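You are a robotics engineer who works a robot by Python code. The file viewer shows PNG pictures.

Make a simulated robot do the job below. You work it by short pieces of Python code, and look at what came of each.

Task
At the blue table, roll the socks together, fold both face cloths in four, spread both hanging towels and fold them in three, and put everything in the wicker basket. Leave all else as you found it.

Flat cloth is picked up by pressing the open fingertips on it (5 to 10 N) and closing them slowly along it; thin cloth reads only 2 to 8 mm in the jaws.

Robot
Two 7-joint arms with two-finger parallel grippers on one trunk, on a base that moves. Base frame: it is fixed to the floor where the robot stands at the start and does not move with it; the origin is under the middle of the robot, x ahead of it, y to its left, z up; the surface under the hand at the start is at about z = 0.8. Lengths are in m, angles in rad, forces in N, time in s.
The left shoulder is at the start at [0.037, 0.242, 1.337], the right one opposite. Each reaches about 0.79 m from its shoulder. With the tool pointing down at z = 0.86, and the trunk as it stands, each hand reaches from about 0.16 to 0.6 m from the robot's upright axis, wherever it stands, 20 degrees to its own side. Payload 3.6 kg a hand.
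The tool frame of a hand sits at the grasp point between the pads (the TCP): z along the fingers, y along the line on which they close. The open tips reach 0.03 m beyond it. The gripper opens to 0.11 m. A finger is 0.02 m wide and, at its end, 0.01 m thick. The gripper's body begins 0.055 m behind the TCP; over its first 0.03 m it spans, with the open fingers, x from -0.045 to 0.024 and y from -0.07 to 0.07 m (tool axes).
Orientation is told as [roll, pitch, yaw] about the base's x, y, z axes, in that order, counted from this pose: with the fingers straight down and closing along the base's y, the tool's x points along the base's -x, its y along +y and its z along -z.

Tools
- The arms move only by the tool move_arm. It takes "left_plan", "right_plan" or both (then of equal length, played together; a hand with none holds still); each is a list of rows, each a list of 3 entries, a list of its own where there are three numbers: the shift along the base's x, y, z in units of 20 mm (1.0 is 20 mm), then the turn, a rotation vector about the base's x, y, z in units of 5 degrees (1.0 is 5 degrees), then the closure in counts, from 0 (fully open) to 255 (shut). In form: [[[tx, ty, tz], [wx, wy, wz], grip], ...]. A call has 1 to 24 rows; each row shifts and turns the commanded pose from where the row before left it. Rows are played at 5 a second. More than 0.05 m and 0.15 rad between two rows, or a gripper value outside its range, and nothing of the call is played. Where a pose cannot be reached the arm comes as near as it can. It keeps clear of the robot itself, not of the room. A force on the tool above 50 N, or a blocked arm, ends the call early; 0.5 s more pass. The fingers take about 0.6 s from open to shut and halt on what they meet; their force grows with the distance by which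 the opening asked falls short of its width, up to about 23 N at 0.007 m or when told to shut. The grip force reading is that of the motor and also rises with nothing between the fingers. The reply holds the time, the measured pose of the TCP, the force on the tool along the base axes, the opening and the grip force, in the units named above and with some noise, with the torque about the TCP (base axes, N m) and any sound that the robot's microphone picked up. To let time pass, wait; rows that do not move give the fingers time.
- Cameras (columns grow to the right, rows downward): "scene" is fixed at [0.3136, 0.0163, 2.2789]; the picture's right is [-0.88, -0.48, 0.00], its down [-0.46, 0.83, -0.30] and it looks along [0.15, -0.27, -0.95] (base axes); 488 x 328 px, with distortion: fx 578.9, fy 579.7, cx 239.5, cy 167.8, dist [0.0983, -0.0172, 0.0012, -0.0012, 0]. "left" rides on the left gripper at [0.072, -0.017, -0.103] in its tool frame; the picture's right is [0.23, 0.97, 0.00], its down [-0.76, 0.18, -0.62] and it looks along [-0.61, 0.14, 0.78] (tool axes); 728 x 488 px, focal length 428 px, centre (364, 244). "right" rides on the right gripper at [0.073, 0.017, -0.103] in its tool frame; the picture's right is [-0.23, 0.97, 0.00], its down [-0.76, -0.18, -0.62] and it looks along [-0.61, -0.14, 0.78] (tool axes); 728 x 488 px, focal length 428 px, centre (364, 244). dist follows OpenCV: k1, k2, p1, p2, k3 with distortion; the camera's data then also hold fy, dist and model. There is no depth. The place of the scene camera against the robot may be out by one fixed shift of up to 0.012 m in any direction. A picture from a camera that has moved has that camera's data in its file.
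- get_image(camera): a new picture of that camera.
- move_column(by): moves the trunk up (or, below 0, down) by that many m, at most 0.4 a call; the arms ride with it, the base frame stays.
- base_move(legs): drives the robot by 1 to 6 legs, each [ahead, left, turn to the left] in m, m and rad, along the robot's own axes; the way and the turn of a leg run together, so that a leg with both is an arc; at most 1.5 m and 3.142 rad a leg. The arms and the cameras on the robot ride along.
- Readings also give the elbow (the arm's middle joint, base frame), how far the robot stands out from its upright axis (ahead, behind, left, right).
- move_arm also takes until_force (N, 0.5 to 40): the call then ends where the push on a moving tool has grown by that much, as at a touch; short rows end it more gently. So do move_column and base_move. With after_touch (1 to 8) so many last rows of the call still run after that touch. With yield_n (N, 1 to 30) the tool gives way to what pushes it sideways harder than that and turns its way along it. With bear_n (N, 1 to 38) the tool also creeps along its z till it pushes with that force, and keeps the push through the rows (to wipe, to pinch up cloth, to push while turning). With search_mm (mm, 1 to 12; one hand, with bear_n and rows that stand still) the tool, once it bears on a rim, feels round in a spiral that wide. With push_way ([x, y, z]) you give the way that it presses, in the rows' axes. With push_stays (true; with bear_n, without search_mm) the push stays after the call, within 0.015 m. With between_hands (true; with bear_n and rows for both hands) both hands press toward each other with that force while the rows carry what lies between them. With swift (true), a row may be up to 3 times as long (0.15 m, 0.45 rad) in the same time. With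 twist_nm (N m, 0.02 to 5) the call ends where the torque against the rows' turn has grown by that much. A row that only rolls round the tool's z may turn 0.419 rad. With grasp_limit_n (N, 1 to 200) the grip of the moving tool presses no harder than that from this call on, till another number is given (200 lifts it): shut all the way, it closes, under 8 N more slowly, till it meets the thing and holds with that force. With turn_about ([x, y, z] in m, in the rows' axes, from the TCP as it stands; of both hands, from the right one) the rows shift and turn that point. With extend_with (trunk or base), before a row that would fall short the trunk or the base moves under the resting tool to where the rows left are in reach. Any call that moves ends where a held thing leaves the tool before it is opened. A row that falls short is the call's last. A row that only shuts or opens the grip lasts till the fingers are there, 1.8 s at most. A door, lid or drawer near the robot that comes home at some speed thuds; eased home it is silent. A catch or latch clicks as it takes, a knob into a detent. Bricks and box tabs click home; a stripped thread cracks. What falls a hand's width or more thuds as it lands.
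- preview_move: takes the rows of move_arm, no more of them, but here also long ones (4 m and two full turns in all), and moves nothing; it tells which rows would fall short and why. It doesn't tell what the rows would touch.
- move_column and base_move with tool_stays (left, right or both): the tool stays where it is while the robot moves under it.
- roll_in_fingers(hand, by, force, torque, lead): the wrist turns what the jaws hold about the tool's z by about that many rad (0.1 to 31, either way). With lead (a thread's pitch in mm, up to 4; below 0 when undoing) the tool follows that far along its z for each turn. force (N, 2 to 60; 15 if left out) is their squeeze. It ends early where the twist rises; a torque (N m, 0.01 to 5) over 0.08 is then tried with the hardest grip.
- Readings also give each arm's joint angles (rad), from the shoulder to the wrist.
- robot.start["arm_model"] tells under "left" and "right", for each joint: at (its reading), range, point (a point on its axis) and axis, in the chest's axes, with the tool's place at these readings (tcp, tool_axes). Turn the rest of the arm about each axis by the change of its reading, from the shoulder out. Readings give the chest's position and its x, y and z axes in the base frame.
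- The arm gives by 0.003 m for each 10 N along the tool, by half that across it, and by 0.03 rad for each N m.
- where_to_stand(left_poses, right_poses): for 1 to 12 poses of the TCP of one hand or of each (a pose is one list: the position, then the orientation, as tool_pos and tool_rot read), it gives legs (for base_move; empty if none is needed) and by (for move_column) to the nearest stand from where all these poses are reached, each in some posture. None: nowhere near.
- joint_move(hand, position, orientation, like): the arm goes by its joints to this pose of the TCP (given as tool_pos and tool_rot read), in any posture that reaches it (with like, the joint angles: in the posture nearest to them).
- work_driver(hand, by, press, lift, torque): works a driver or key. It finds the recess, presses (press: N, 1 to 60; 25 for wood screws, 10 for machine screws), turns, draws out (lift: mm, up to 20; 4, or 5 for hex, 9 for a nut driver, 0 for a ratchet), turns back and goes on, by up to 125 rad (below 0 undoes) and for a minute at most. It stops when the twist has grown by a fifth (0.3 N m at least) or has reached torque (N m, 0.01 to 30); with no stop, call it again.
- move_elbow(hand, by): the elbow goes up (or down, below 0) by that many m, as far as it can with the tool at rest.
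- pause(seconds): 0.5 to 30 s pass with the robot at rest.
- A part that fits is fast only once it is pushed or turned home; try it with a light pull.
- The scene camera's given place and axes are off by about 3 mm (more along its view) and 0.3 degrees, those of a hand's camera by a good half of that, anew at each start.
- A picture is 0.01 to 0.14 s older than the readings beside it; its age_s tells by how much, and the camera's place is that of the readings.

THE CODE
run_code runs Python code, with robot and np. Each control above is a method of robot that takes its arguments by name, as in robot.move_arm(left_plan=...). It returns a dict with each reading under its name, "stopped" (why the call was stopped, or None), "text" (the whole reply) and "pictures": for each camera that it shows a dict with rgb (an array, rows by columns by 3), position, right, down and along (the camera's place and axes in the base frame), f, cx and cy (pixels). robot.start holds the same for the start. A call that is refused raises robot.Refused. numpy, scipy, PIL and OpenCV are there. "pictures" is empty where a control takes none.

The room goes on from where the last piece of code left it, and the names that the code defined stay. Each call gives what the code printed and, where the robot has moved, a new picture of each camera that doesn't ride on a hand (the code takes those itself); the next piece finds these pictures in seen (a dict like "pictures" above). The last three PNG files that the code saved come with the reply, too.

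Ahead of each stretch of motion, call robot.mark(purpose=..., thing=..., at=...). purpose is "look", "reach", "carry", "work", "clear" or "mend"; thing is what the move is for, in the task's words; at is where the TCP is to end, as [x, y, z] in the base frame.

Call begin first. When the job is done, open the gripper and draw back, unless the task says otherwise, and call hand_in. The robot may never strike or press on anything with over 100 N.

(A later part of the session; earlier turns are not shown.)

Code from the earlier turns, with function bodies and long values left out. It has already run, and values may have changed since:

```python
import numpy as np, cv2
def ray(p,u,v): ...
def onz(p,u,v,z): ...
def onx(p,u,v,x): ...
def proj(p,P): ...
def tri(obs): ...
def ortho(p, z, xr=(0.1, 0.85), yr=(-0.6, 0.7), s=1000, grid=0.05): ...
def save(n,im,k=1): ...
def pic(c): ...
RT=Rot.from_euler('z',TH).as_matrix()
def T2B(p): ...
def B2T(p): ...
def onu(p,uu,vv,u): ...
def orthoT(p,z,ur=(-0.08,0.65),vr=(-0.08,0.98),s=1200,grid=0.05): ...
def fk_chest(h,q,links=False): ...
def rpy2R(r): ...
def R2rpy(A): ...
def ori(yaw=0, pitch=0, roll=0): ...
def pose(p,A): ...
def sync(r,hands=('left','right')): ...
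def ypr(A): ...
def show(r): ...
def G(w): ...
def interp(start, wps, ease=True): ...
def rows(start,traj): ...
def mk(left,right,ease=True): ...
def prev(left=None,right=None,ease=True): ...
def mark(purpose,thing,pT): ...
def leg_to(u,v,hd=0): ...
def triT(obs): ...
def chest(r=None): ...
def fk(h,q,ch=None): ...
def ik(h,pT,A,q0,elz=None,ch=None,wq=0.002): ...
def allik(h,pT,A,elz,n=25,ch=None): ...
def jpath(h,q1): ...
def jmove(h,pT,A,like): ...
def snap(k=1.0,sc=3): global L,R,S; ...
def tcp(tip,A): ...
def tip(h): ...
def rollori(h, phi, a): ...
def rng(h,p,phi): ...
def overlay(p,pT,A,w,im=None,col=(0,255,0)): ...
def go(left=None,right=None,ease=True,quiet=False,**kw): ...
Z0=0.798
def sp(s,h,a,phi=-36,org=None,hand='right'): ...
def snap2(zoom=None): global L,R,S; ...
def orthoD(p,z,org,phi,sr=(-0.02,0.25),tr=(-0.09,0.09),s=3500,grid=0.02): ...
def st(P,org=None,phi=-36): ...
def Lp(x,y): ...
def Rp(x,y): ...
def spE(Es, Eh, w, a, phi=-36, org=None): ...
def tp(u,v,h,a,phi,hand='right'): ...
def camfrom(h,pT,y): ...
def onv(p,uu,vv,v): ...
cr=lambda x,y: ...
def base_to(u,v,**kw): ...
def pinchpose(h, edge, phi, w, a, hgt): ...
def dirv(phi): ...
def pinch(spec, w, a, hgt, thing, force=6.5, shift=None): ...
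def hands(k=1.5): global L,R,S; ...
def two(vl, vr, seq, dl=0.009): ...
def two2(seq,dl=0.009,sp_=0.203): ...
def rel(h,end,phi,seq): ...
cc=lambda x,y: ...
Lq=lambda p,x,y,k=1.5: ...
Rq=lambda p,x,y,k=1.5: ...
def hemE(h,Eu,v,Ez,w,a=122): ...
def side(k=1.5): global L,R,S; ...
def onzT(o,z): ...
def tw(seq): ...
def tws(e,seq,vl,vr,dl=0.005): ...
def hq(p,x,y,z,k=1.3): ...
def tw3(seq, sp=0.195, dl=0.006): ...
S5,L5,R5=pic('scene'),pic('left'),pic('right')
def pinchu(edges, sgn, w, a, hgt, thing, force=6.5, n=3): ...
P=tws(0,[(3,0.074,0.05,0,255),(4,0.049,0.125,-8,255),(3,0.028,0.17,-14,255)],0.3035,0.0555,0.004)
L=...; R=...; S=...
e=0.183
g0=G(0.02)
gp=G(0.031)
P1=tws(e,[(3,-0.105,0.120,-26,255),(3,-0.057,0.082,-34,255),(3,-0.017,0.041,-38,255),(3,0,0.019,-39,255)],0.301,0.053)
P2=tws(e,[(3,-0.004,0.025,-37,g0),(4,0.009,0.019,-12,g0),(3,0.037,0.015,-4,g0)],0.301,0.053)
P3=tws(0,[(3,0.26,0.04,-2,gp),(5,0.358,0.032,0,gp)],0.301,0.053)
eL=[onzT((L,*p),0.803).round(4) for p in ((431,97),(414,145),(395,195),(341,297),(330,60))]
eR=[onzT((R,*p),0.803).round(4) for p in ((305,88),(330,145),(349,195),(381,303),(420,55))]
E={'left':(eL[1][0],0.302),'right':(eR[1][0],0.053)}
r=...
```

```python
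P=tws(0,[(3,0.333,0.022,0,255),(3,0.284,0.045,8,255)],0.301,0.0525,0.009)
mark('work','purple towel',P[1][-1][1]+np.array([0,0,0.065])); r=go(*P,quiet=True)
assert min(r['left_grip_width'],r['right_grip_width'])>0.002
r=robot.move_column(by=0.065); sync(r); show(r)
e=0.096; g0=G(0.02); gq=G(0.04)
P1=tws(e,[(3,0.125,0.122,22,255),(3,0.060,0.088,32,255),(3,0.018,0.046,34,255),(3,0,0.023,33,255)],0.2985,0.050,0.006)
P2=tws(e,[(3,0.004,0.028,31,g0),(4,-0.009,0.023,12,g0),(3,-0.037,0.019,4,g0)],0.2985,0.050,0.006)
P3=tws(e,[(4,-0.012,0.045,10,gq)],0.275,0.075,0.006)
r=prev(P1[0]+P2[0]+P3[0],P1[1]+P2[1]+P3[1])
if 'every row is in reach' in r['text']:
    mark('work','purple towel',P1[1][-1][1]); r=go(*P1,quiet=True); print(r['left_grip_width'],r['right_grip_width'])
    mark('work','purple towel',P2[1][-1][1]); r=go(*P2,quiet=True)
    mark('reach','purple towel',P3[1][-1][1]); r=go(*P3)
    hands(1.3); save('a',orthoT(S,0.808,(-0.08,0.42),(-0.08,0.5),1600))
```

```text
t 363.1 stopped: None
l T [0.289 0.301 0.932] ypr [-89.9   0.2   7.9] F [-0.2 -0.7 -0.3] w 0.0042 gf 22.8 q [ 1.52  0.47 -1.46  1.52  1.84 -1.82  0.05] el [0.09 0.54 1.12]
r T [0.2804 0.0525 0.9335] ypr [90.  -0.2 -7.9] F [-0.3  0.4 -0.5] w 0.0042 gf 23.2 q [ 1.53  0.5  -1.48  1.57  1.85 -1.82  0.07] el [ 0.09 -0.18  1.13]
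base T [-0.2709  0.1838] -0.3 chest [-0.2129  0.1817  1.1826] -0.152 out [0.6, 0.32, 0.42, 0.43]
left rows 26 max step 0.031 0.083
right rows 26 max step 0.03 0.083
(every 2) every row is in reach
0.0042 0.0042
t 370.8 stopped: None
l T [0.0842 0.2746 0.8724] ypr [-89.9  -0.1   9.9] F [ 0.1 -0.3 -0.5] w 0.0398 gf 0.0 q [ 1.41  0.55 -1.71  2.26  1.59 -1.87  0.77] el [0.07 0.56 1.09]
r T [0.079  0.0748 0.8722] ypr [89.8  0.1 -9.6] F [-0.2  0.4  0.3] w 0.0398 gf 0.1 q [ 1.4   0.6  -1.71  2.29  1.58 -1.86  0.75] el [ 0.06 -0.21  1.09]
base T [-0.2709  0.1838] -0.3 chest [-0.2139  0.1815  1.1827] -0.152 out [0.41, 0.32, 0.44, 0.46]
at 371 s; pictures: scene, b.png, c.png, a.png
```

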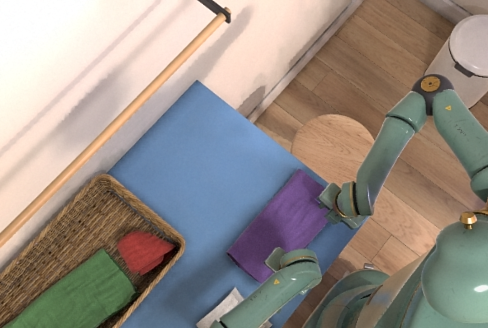

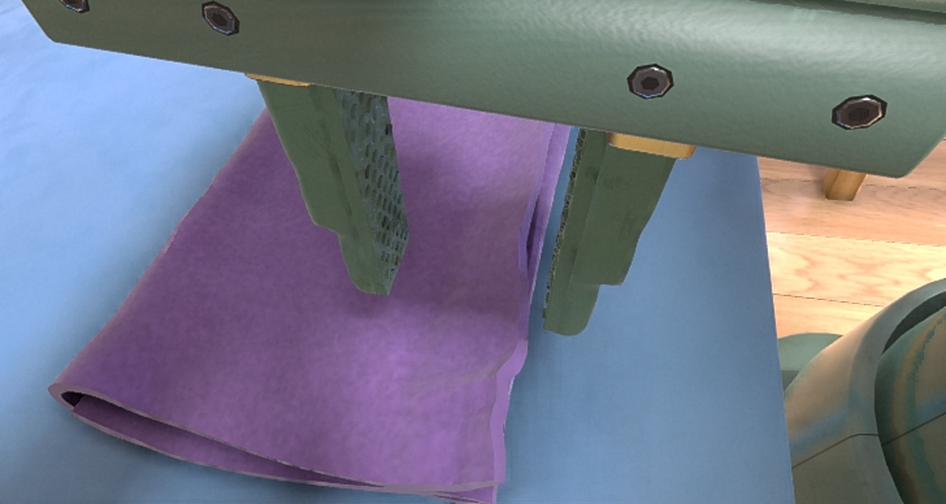

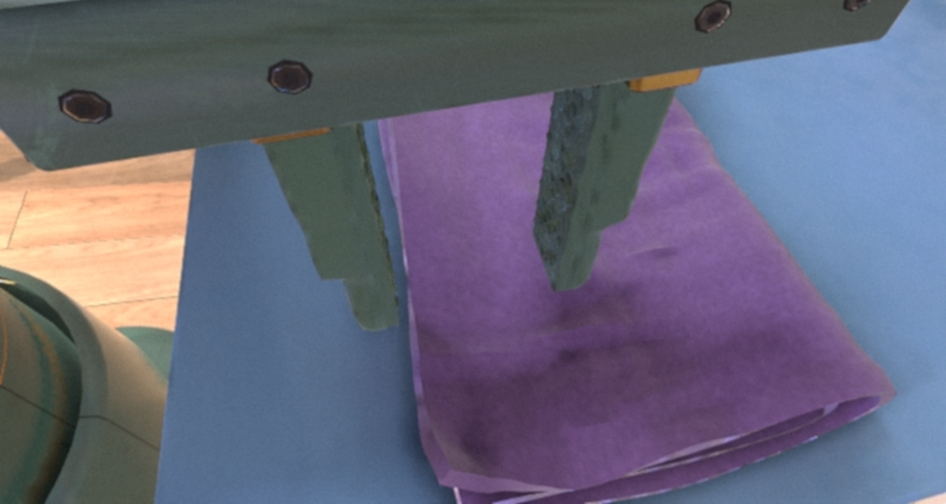

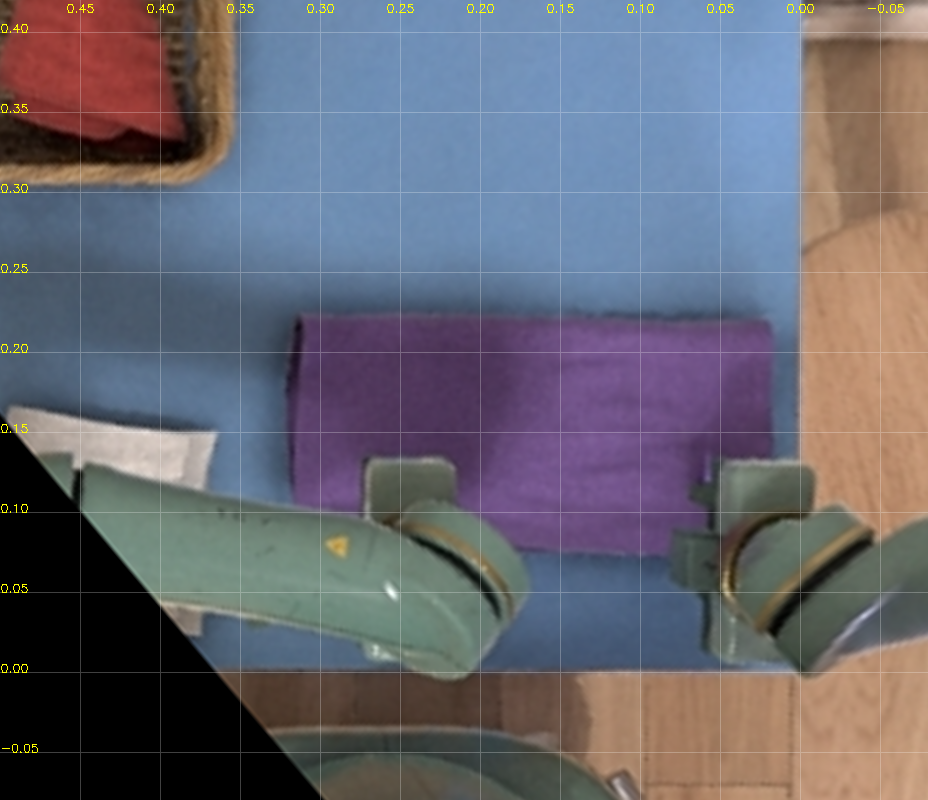

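```python
eL=[hq(L,*p,0.803) for p in ((497,500),(515,385),(530,310),(545,235),(571,126))]
eR=[hq(R,*p,0.803) for p in ((456,495),(418,420),(410,320),(397,220),(379,121))]
print(eL); print(eR)
fl=lambda es,v: float(np.interp(v,*zip(*sorted((e[1],e[0]) for e in es))))
E={'left':(fl(eL,0.272),0.272),'right':(fl(eR,0.076),0.076)}; print(E)
if abs(E['left'][0]-0.08)<0.008 and abs(E['right'][0]-0.072)<0.008:
    r=pinchu(E,+1,0.040,10,0.008,'purple towel',n=3)
    print(tip('left'),tip('right')); hands(1.3); save('a',orthoT(S,0.808,(-0.08,0.42),(-0.08,0.5),1600))
```

```text
[array([0.0791, 0.3198, 0.803 ]), array([0.08  , 0.2882, 0.803 ]), array([0.0797, 0.2626, 0.803 ]), array([0.0792, 0.232 , 0.803 ]), array([0.0767, 0.1748, 0.803 ])]
[array([0.0746, 0.031 , 0.803 ]), array([0.0679, 0.0522, 0.803 ]), array([0.0707, 0.0838, 0.803 ]), array([0.0725, 0.1246, 0.803 ]), array([0.0726, 0.178 , 0.803 ])]
{'left': (0.07981015625, 0.272), 'right': (0.07000886075949367, 0.076)}
t 374.0 stopped: None
l T [0.1084 0.2715 0.8356] ypr [-90.3   0.2  10. ] F [-1.6 -1.6  5.6] w 0.0115 gf 22.8 q [ 1.32  0.54 -1.71  2.11  1.47 -1.77  0.62] el [0.06 0.56 1.07]
r T [0.0992 0.0764 0.8355] ypr [90.   0.2 -9.8] F [-2.1  1.7  5.9] w 0.0087 gf 16.2 q [ 1.31  0.59 -1.71  2.16  1.46 -1.78  0.62] el [ 0.06 -0.21  1.07]
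base T [-0.2709  0.1838] -0.3 chest [-0.2148  0.1816  1.1828] -0.151 out [0.42, 0.32, 0.44, 0.46]
[0.1136 0.2714 0.8061] [0.1043 0.0765 0.8059]
at 374 s; pictures: scene, b.png, c.png, a.png
```

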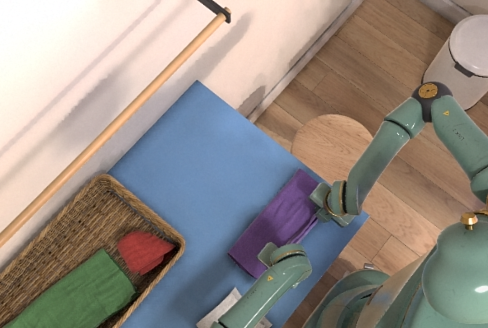

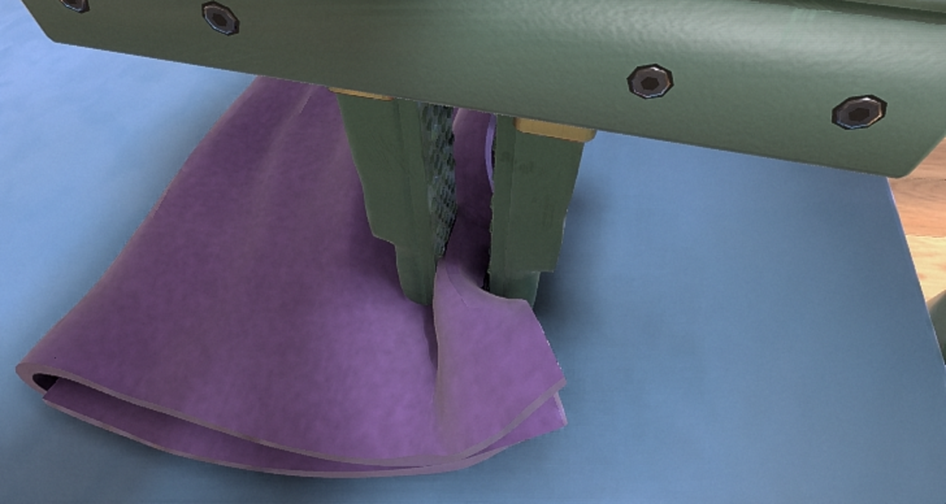

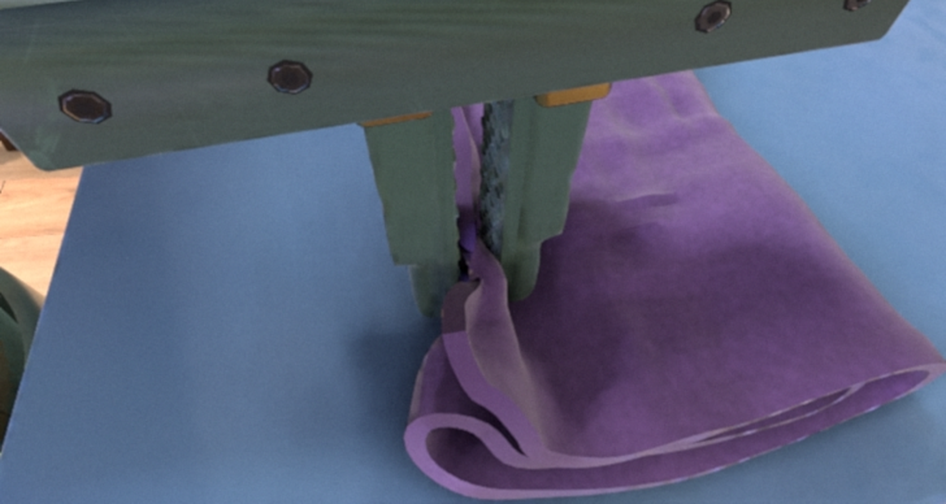

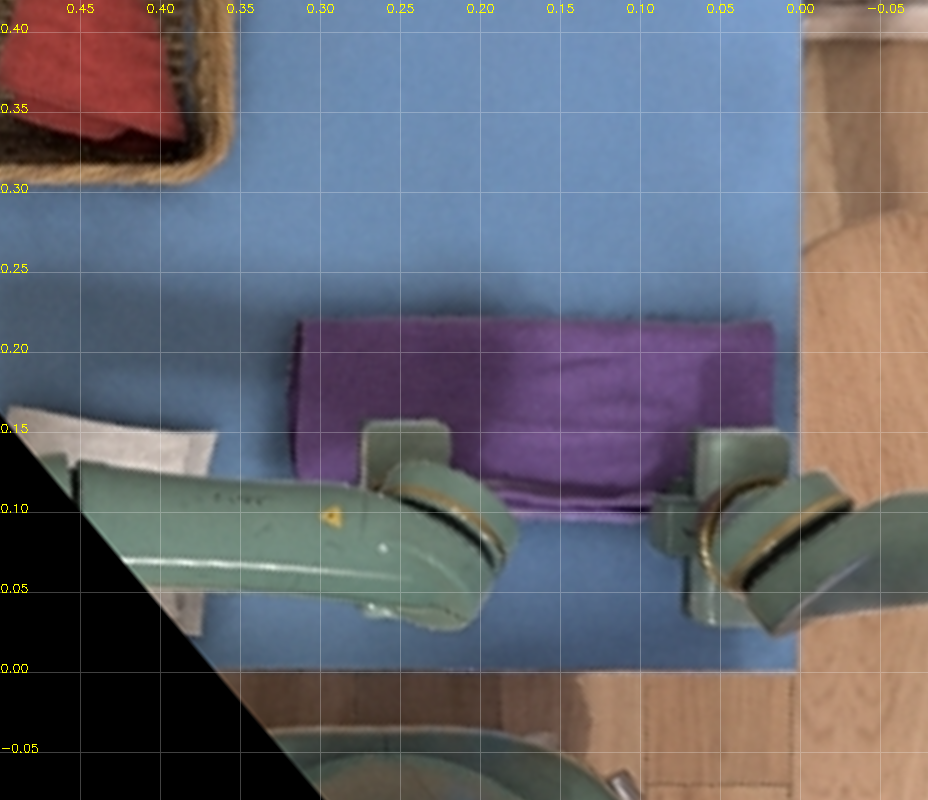

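```python
P=tws(0.105,[(4,0.014,0.062,9,255)],0.2715,0.0765,0.008)
mark('carry','purple towel',P[1][-1][1]); r=go(*P)
hands(1.3); save('a',orthoT(S,0.808,(-0.08,0.42),(-0.08,0.5),1200))
```

```text
t 375.4 stopped: None
l T [0.1238 0.272  0.8873] ypr [-90.   -0.2   8.6] F [-0.1 -1.7 -0.6] w 0.0112 gf 23.2 q [ 1.46  0.54 -1.66  2.13  1.69 -1.83  0.62] el [0.08 0.56 1.1 ]
r T [0.1149 0.0757 0.8869] ypr [90.  -0.2 -9.3] F [-0.2  1.8  0.3] w 0.0076 gf 13.0 q [ 1.45  0.59 -1.66  2.19  1.66 -1.84  0.63] el [ 0.07 -0.21  1.1 ]
base T [-0.2709  0.1838] -0.3 chest [-0.2138  0.1815  1.1828] -0.152 out [0.44, 0.32, 0.44, 0.46]
at 375 s; pictures: scene, b.png, c.png, a.png
```

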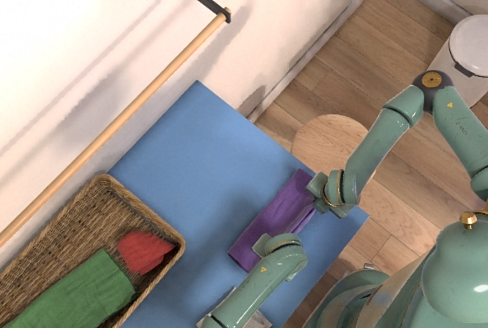

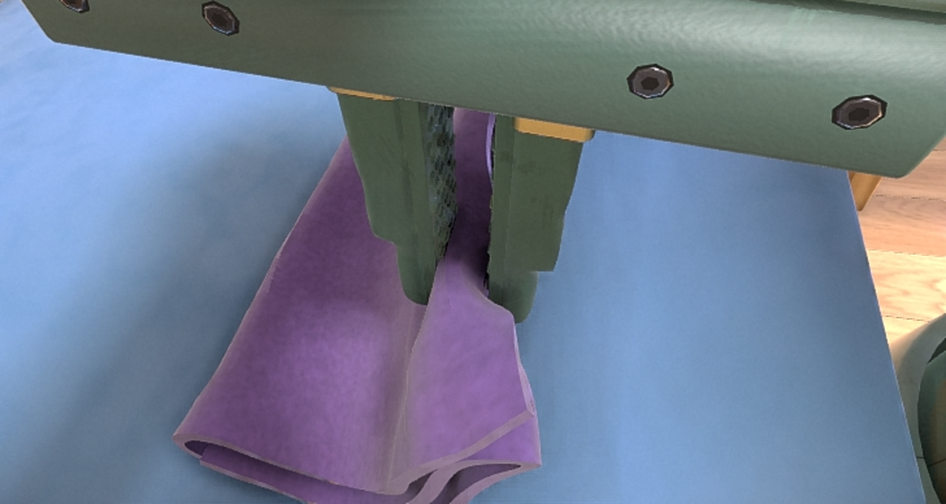

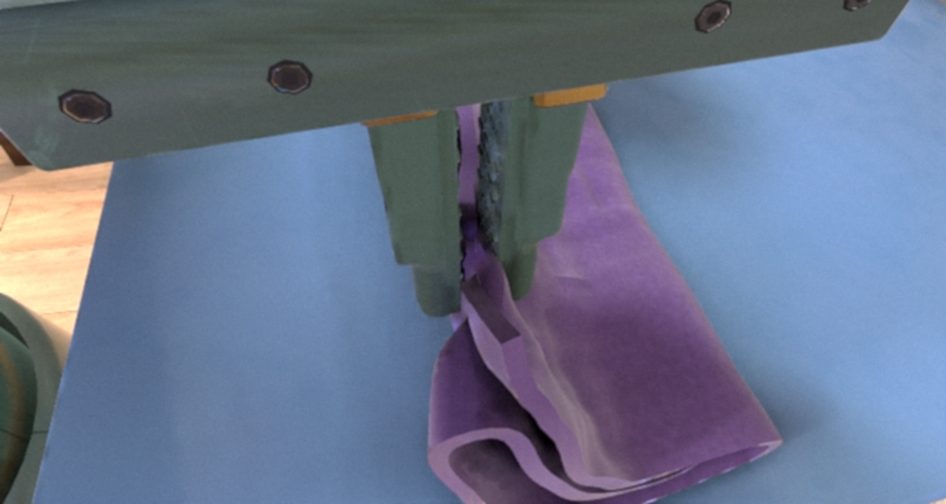

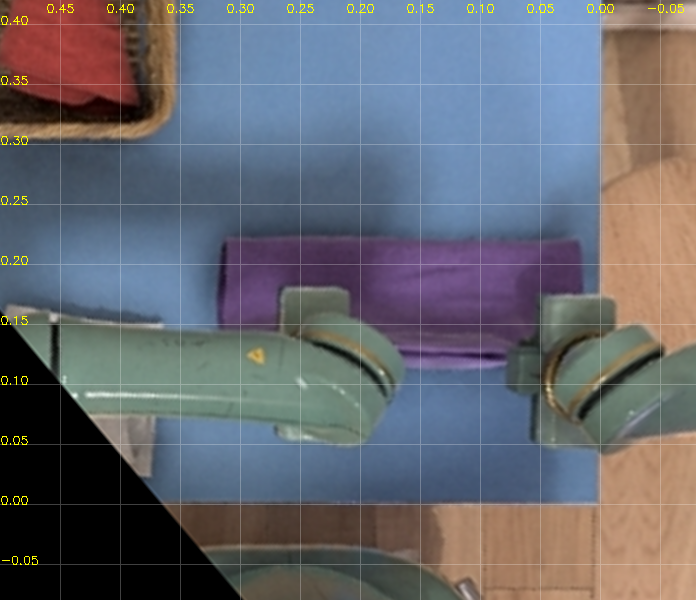

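```python
def tw4(seq,sp=0.193,dl=0.008):
    # seq: (n,u,v,z,a,phi,grip) of the right fingertips; the left sits sp further along the towel's edge
    out=([],[])
    for n,u,v,z,a,ph,g in seq:
        e=dirv(ph+90)
        out[0].append((n,*tp(u+dl+sp*e[0],v+sp*e[1],z-Z0,a,ph,'left'),g)); out[1].append((n,*tp(u,v,z-Z0,a,ph,'right'),g))
    return out
P=tw4([(4,0.168,0.079,0.935,14,-1,255),(4,0.23,0.113,1.02,24,-4,255),(5,0.32,0.19,1.065,36,-8,255)])
r=prev(*P)
if 'every row is in reach' in r['text']:
    mark('carry','purple towel',P[1][-1][1]); r=go(*P)
    if min(r['left_grip_width'],r['right_grip_width'])>0.005:
        mark('carry','purple towel',[0.305,0.574,1.089]); r=base_to(-0.266,0.566)
    print(tip('left'),tip('right'))
    snap(1.0,2)
```

```text
left rows 13 max step 0.035 0.046
right rows 13 max step 0.032 0.046
(every 1) every row is in reach
t 378.5 stopped: None
l T [0.3391 0.3848 1.0868] ypr [-97.6  -0.3  35.9] F [-0.1 -1.6 -1.2] w 0.0098 gf 20.7 q [ 1.64  0.76 -1.25  1.76  1.6  -1.7  -0.22] el [0.05 0.62 1.17]
r T [0.3035 0.192  1.0875] ypr [ 81.8  -0.1 -36. ] F [-0.4  0.4 -0.4] w 0.0073 gf 12.8 q [ 1.85  0.12 -1.53  1.52  1.71 -1.97  0.59] el [ 0.12 -0.07  1.22]
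base T [-0.2709  0.1838] -0.3 chest [-0.2135  0.1819  1.1816] -0.153 out [0.64, 0.32, 0.51, 0.31]
t 381.4 stopped: None
l T [0.3398 0.7743 1.0869] ypr [-97.1  -0.3  35.8] F [-0.1 -1.9 -1. ] w 0.0098 gf 20.5 q [ 1.64  0.76 -1.25  1.76  1.6  -1.7  -0.21] el [0.05 1.   1.17]
r T [0.3064 0.5811 1.0871] ypr [ 82.3  -0.  -36. ] F [-0.5  0.7  0.1] w 0.0073 gf 12.7 q [ 1.85  0.12 -1.53  1.52  1.7  -1.96  0.59] el [0.12 0.32 1.22]
base T [-0.2632  0.5737] 0.4 chest [-0.2104  0.5668  1.1818] -0.153 out [0.64, 0.32, 0.51, 0.31]
[]
[0.3572 0.7723 1.0626] [0.3238 0.5788 1.0628]
at 382 s; pictures: scene, a.png, b.png, c.png
```

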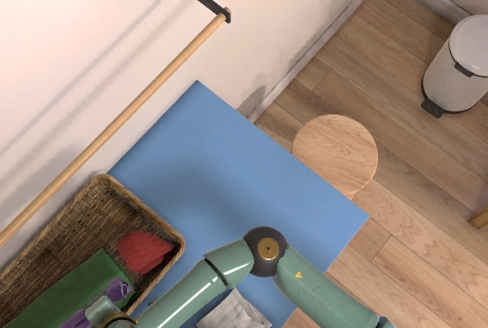

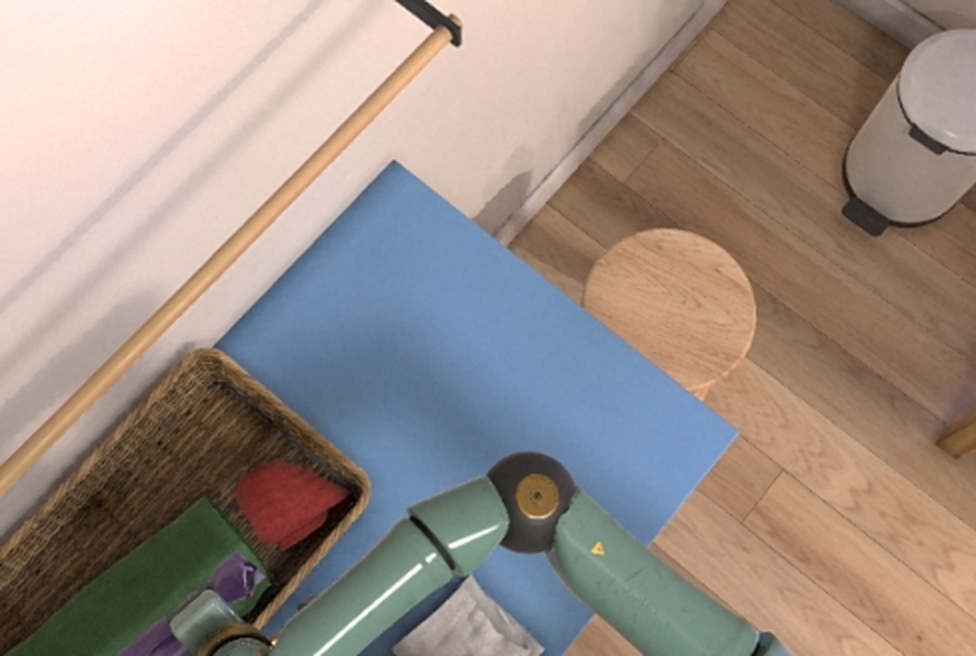

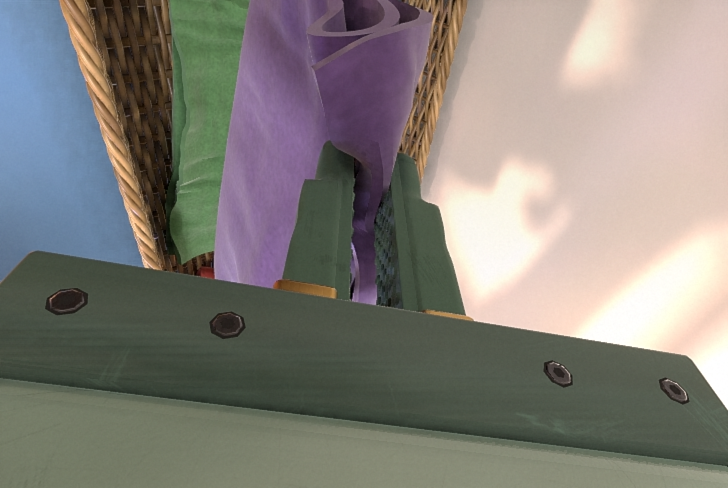

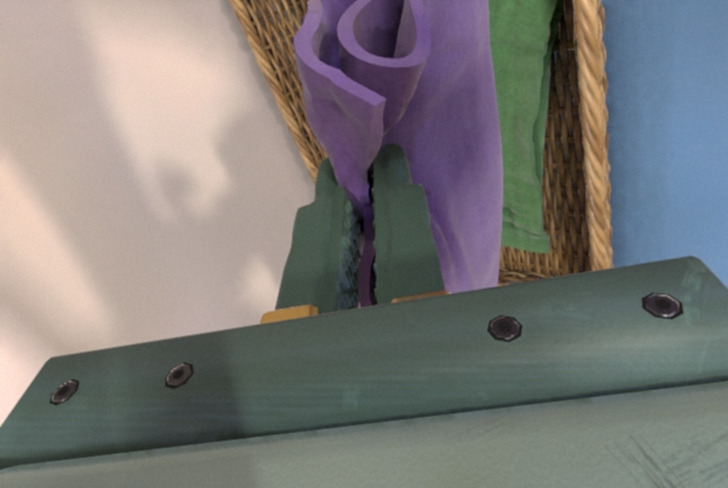

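```python
mark('carry','purple towel',[0.306,0.58,1.02])
r=robot.move_column(by=-0.066); sync(r); show(r)
def lay(u0,v0,z0,ph,seq):
    d=dirv(ph); return [(n,u0+s*d[0],v0+s*d[1],z0+dz,a,ph,g) for n,s,dz,a,g in seq]
P=tw4(lay(0.371,0.576,0.839,-8,[(4,0.03,0.158,44,255),(4,0.097,0.122,49,255),(2,0.097,0.104,47,255),(2,0.070,0.084,40,255),(3,0.037,0.047,29,255),(3,0.012,0.015,17,255),(2,0,0,10,255)]))
r=prev(*P)
if 'every row is in reach' in r['text']:
    mark('carry','purple towel',P[1][-1][1]); r=go(*P)
    hands(1.3); save('a',orthoT(S,0.825,(0.27,0.62),(0.35,0.92),1600))
```

```text
t 383.1 stopped: None
l T [0.3386 0.7752 1.0227] ypr [-97.1  -0.3  35.8] F [-0.2 -1.9 -1.3] w 0.0098 gf 20.3 q [ 1.66  0.79 -1.18  1.87  1.63 -1.79 -0.14] el [0.07 1.01 1.09]
r T [0.3053 0.582  1.0223] ypr [ 82.3   0.1 -36. ] F [-0.4  1.1  0.4] w 0.0073 gf 13.3 q [ 2.02  0.14 -1.63  1.62  1.78 -1.9   0.66] el [0.14 0.31 1.18]
base T [-0.2633  0.5736] 0.4 chest [-0.1878  0.5676  1.1166] -0.217 out [0.64, 0.32, 0.52, 0.31]
left rows 20 max step 0.025 0.07
right rows 20 max step 0.025 0.07
(every 1) every row is in reach
t 387.7 stopped: None
l T [0.4015 0.7676 0.8672] ypr [-98.1  -0.   10. ] F [ 0.4 -0.6 -0.1] w 0.0095 gf 19.5 q [ 1.51  0.42 -1.23  1.1   1.73 -1.81 -0.53] el [0.12 0.92 1.04]
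r T [0.366  0.5771 0.8673] ypr [ 81.9  -0.  -10.1] F [0.3 0.6 0.4] w 0.0073 gf 12.7 q [ 1.66 -0.02 -1.54  0.92  1.82 -1.73  0.07] el [0.14 0.36 1.07]
base T [-0.2632  0.5737] 0.4 chest [-0.1866  0.5675  1.1163] -0.219 out [0.72, 0.32, 0.42, 0.3]
at 388 s; pictures: scene, b.png, c.png, a.png
```

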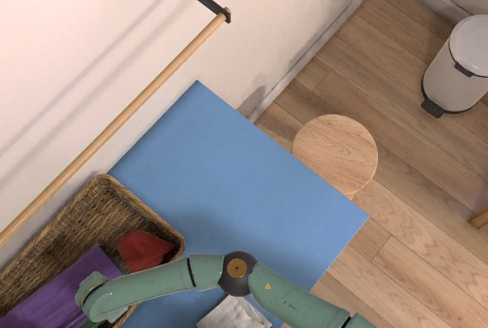

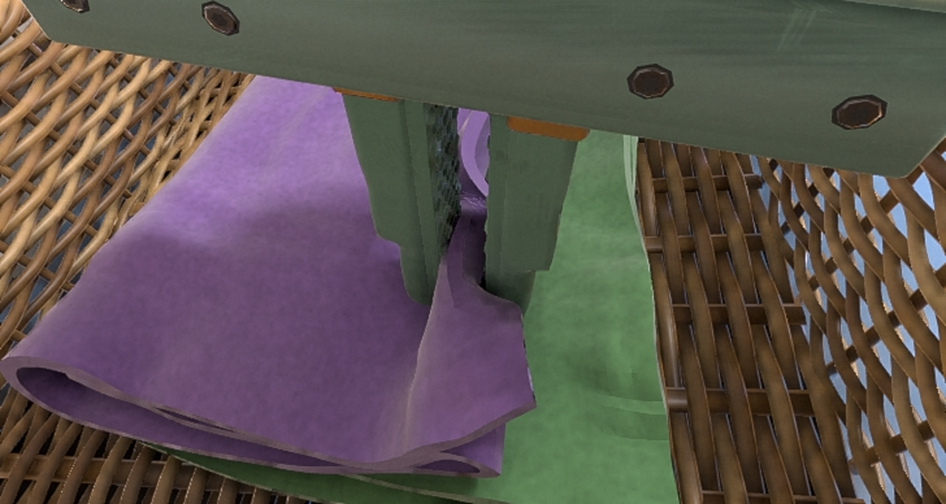

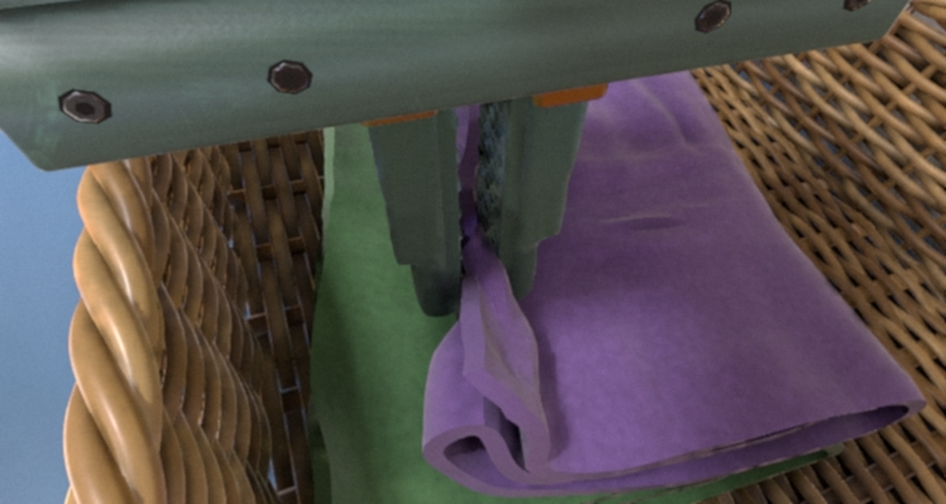

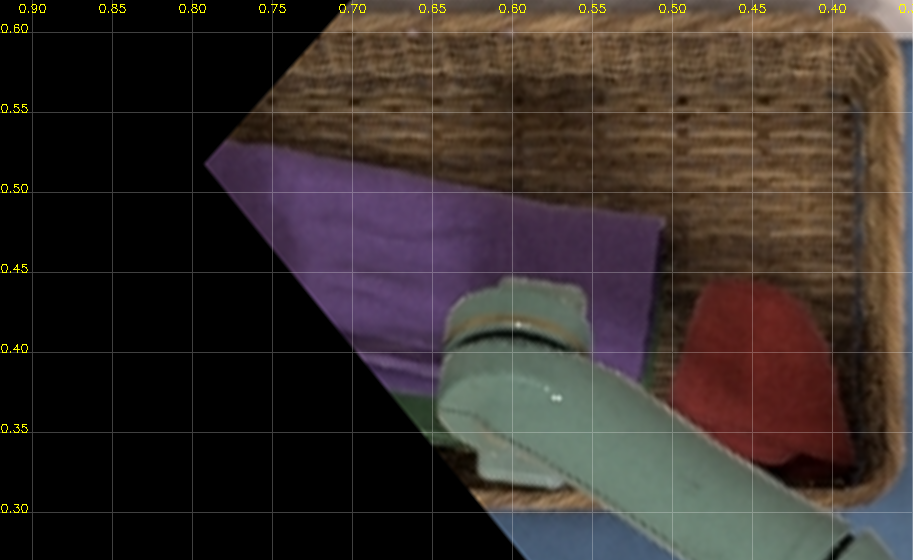

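```python
g0=G(0.028)
P=tw4(lay(0.371,0.576,0.839,-8,[(3,-0.010,0.002,8,g0),(3,-0.024,0.012,4,g0),(4,-0.02,0.07,6,g0)]))
r=prev(*P)
if 'every row is in reach' in r['text']:
    mark('clear','purple towel',P[1][-1][1]); r=go(*P)
    hands(1.3); save('a',orthoT(S,0.825,(0.27,0.62),(0.35,0.92),1600))
```

```text
left rows 10 max step 0.02 0.023
right rows 10 max step 0.02 0.023
(every 1) every row is in reach
t 390.2 stopped: None
l T [0.3838 0.7699 0.9385] ypr [-98.   -0.    5.7] F [ 0.1 -0.3 -0.4] w 0.0283 gf 0.1 q [ 1.65  0.45 -1.24  1.15  1.99 -2.06 -0.37] el [0.12 0.92 1.08]
r T [0.3491 0.5785 0.9382] ypr [82.1 -0.1 -5.7] F [-0.   0.1  0.2] w 0.0277 gf 0.2 q [ 1.78 -0.   -1.48  0.97  2.05 -1.94  0.18] el [0.15 0.36 1.11]
base T [-0.2632  0.5737] 0.4 chest [-0.1866  0.5675  1.1163] -0.219 out [0.7, 0.32, 0.43, 0.3]
at 390 s; pictures: scene, b.png, c.png, a.png
```

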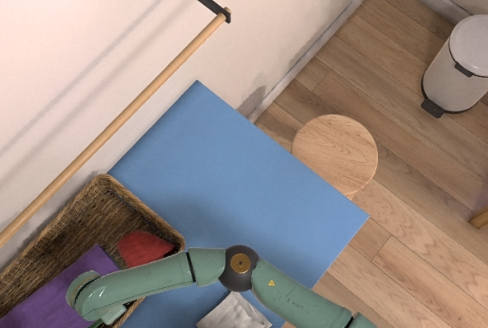

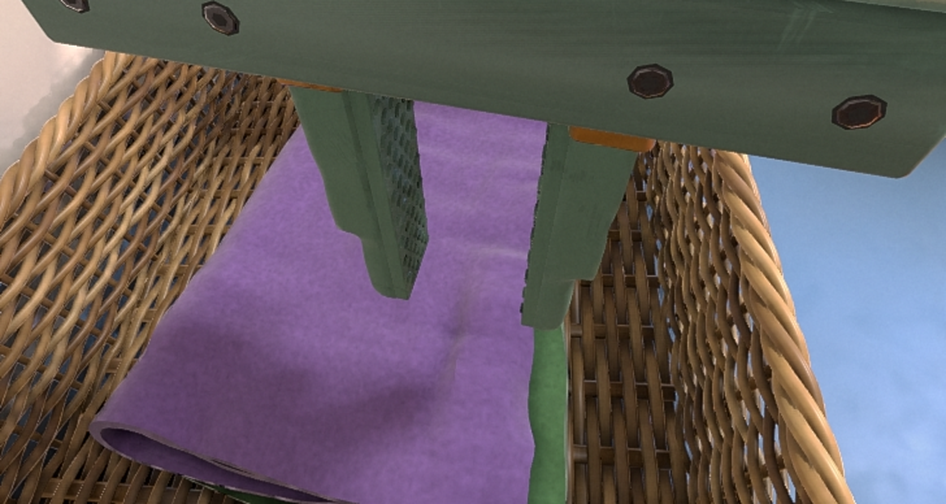

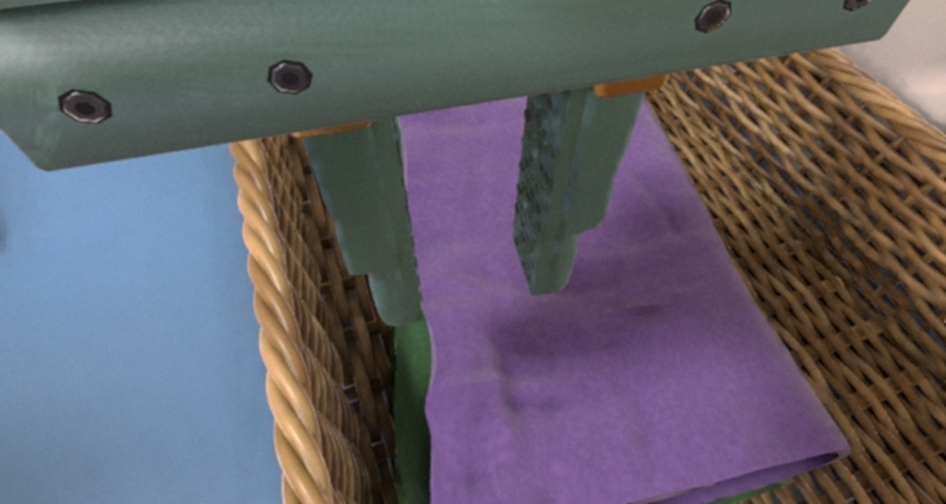

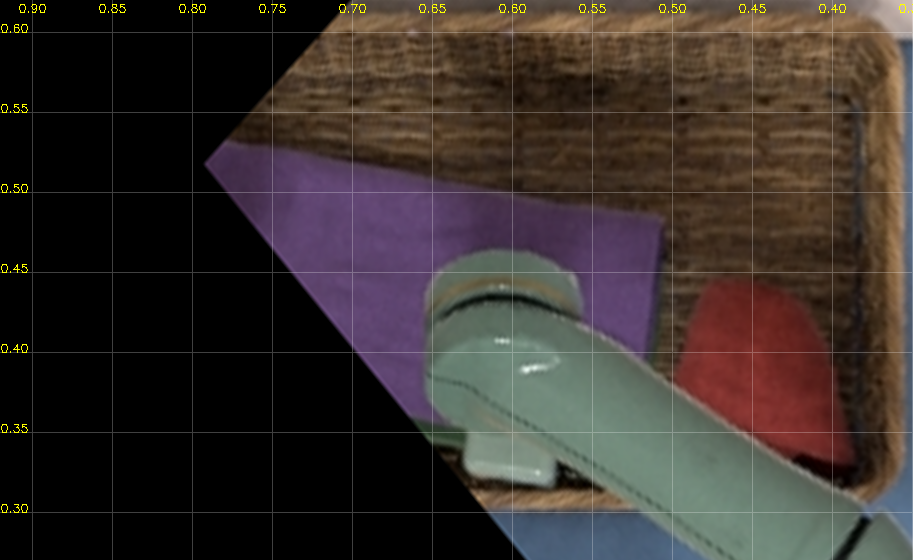

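```python
ims=[]
for p in (S,S5):
    ims.append(orthoT(p,0.808,(0.0,0.22),(0.33,0.55),3200,0.02))
save('a',np.hstack(ims))
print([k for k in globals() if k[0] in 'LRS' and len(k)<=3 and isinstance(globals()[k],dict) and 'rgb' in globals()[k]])
for k in [k for k in globals() if k[0] in 'LR' and len(k)<=3 and isinstance(globals()[k],dict) and 'rgb' in globals()[k]]:
    print(k,B2T(globals()[k]['position']).round(2),(np.array(globals()[k]['along'])@RT).round(2))
```

```text
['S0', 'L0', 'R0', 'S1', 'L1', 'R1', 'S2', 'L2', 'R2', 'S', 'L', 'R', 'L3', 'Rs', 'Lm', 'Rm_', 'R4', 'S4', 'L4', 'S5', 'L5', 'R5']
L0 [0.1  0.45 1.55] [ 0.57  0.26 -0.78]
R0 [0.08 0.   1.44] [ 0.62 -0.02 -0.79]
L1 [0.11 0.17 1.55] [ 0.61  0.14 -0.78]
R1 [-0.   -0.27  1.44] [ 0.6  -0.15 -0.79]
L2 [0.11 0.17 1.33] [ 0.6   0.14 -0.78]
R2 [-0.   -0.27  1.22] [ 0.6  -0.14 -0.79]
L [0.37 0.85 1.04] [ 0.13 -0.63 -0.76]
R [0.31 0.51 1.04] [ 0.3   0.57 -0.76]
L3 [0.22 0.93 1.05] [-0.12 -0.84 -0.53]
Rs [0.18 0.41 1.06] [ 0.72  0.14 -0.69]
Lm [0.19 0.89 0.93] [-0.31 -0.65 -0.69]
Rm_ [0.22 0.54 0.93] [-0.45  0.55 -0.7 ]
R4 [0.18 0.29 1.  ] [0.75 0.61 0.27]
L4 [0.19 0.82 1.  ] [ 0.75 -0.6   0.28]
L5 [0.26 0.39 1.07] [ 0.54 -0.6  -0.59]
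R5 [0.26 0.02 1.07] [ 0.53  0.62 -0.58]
at 390 s; pictures: a.png
```

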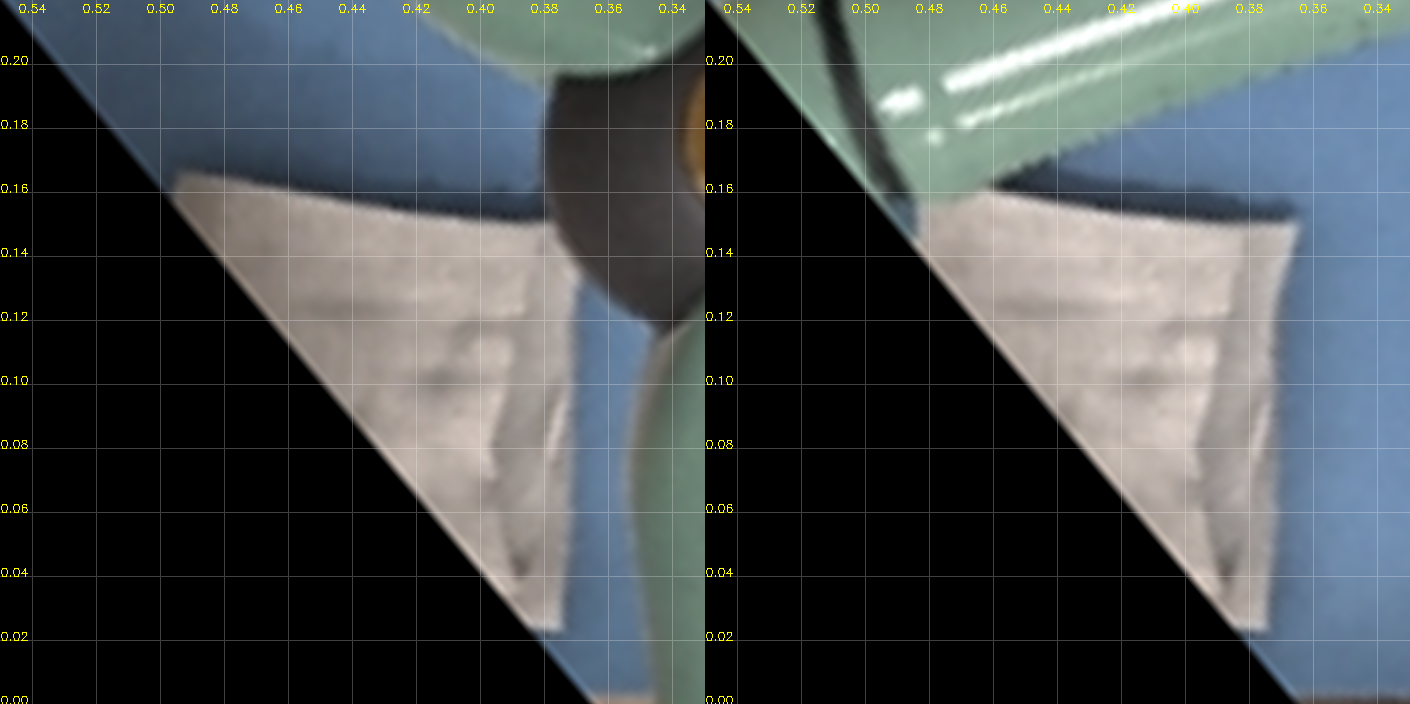

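```python
gq=G(0.042)
Lw=[(3,*tp(0.33,0.772,0.135,6,-4,'left'),gq),(6,*tp(0.15,0.775,0.10,6,5,'left'),gq)]
Rw=[(3,*tp(0.305,0.555,0.135,6,-5,'right'),gq),(6,*tp(0.15,0.435,0.10,6,0,'right'),gq)]
r=prev(Lw,Rw)
if 'every row is in reach' in r['text']:
    mark('reach','face cloths',Rw[-1][1]); r=go(Lw,Rw)
    r=robot.move_column(by=0.125,tool_stays='both'); sync(r); show(r)
    hands(1.3); save('a',orthoT(S,0.825,(0.27,0.62),(0.35,0.92),1600))
```

```text
left rows 9 max step 0.041 0.026
right rows 9 max step 0.045 0.017
(every 1) every row is in reach
t 392.5 stopped: None
l T [0.1469 0.7746 0.9281] ypr [-85.   -0.1   6.2] F [ 0.2 -0.3 -0.4] w 0.0414 gf 0.1 q [ 1.7   0.94 -1.44  2.31  2.12 -2.    0.52] el [0.03 1.05 1.1 ]
r T [0.1475 0.4348 0.9269] ypr [90.  -0.3 -6.1] F [-0.   0.2  0.5] w 0.0417 gf 0.1 q [ 1.83  0.7  -1.6   2.25  2.09 -1.88  0.58] el [0.09 0.15 1.12]
base T [-0.2632  0.5737] 0.4 chest [-0.1868  0.5676  1.1164] -0.218 out [0.46, 0.32, 0.54, 0.48]
t 395.1 stopped: None
l T [0.1468 0.774  0.9272] ypr [-85.1  -0.3   6.1] F [-0.1 -0.3 -0.3] w 0.0414 gf 0.1 q [ 1.27  0.86 -1.51  2.06  1.66 -1.75  0.26] el [-0.    1.03  1.15]
r T [0.1478 0.4346 0.9264] ypr [90.1 -0.5 -6. ] F [-0.1  0.1  0.3] w 0.0417 gf 0.2 q [ 1.4   0.65 -1.66  2.    1.68 -1.71  0.35] el [0.05 0.16 1.16]
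base T [-0.2632  0.5737] 0.4 chest [-0.2278  0.5672  1.2411] -0.104 out [0.46, 0.32, 0.52, 0.47]
at 395 s; pictures: scene, b.png, c.png, a.png
```

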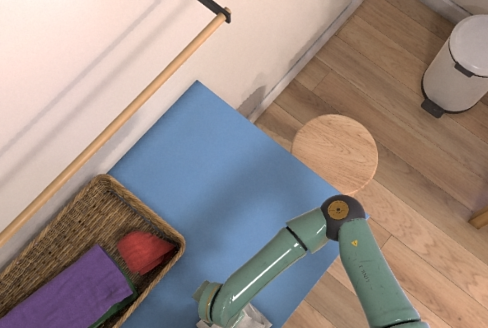

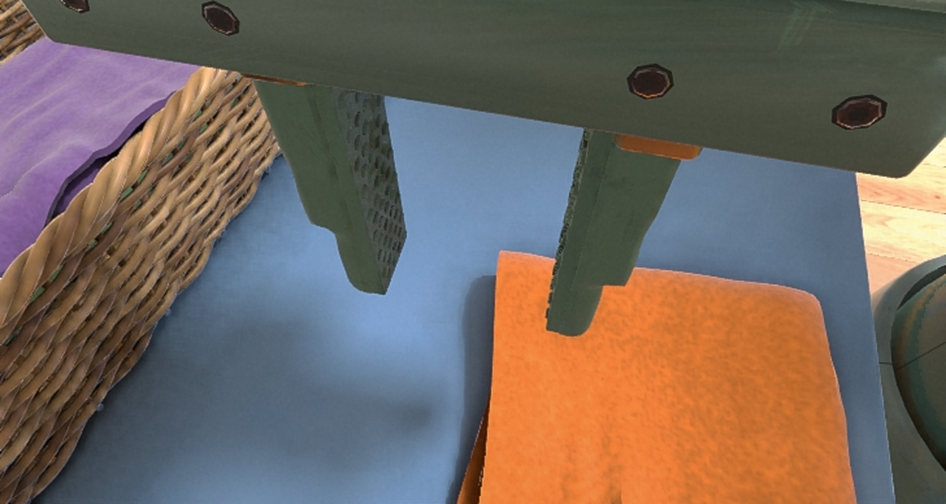

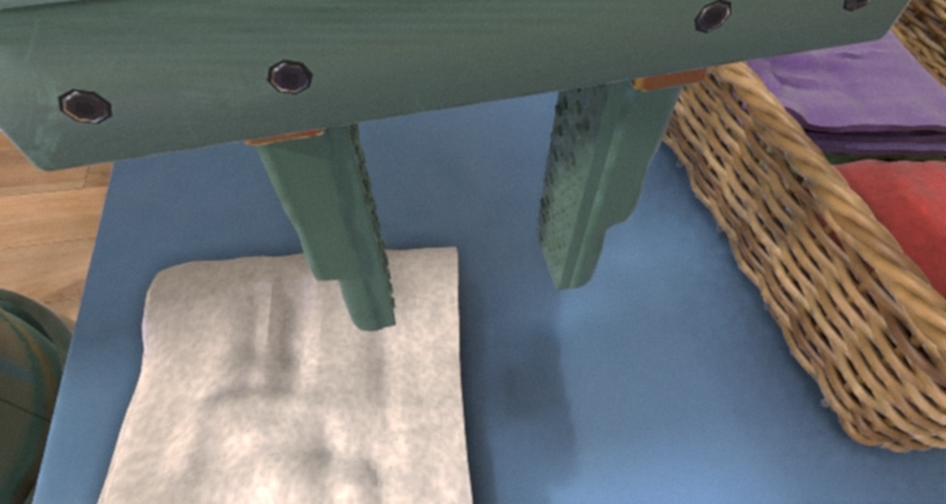

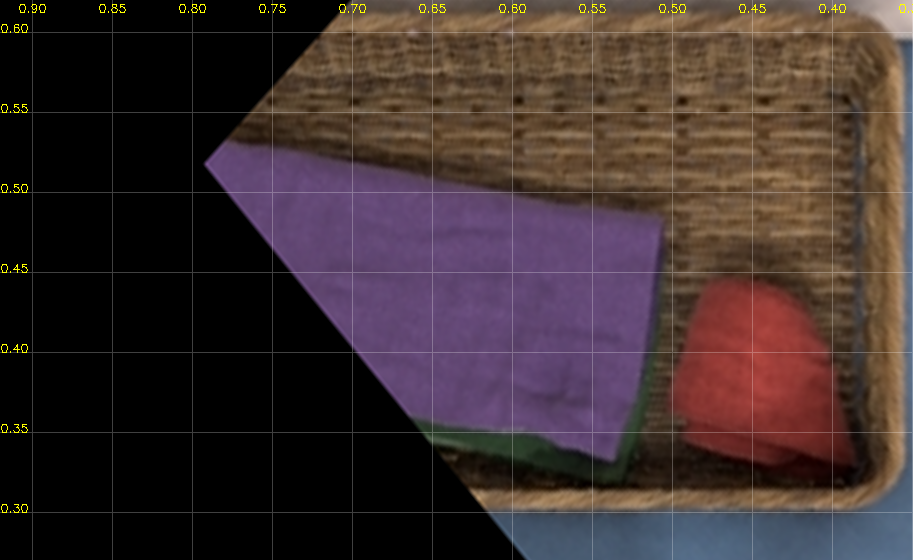

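```python
eL=[hq(L,*p,0.808) for p in ((817,297),(830,370),(845,420),(853,502),(499,251),(490,400))]
eR=[hq(R,*p,0.808) for p in ((156,274),(143,330),(135,390),(98,502),(457,247),(470,500))]
print(eL); print(eR)
Lw=[(6,*tp(0.045,0.775,0.045,8,5,'left'),gq)]
Rw=[(6,*tp(0.045,0.437,0.045,8,0,'right'),gq)]
r=prev(Lw,Rw)
if 'every row is in reach' in r['text']:
    mark('reach','face cloths',Rw[-1][1]); r=go(Lw,Rw)
    hands(1.3); save('a',np.hstack([orthoT(L,0.808,(-0.02,0.2),(0.66,0.88),3000,0.02),orthoT(R,0.808,(-0.02,0.2),(0.34,0.56),3000,0.02)]))
```

```text
[array([0.0339, 0.7004, 0.808 ]), array([0.0309, 0.7315, 0.808 ]), array([0.0271, 0.7494, 0.808 ]), array([0.0267, 0.7764, 0.808 ]), array([0.1678, 0.7113, 0.808 ]), array([0.1519, 0.7781, 0.808 ])]
[array([0.0375, 0.5066, 0.808 ]), array([0.0356, 0.4811, 0.808 ]), array([0.0358, 0.457 , 0.808 ]), array([0.0293, 0.4209, 0.808 ]), array([0.1672, 0.4994, 0.808 ]), array([0.1498, 0.3959, 0.808 ])]
left rows 6 max step 0.029 0.006
right rows 6 max step 0.029 0.006
(every 1) every row is in reach
t 396.9 stopped: None
l T [0.041  0.7751 0.8731] ypr [-84.9   0.2   7.8] F [ 0.2 -0.3 -0.3] w 0.0414 gf 0.0 q [ 1.05  0.96 -1.62  2.34  1.3  -1.7   0.48] el [-0.05  1.05  1.12]
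r T [0.0406 0.4369 0.8732] ypr [90.1  0.1 -8. ] F [-0.3  0.3  0.4] w 0.0417 gf 0.0 q [ 1.22  0.68 -1.81  2.28  1.35 -1.74  0.68] el [0.03 0.15 1.12]
base T [-0.2632  0.5737] 0.4 chest [-0.2281  0.5673  1.2411] -0.104 out [0.36, 0.32, 0.54, 0.48]
at 397 s; pictures: scene, b.png, c.png, a.png
```

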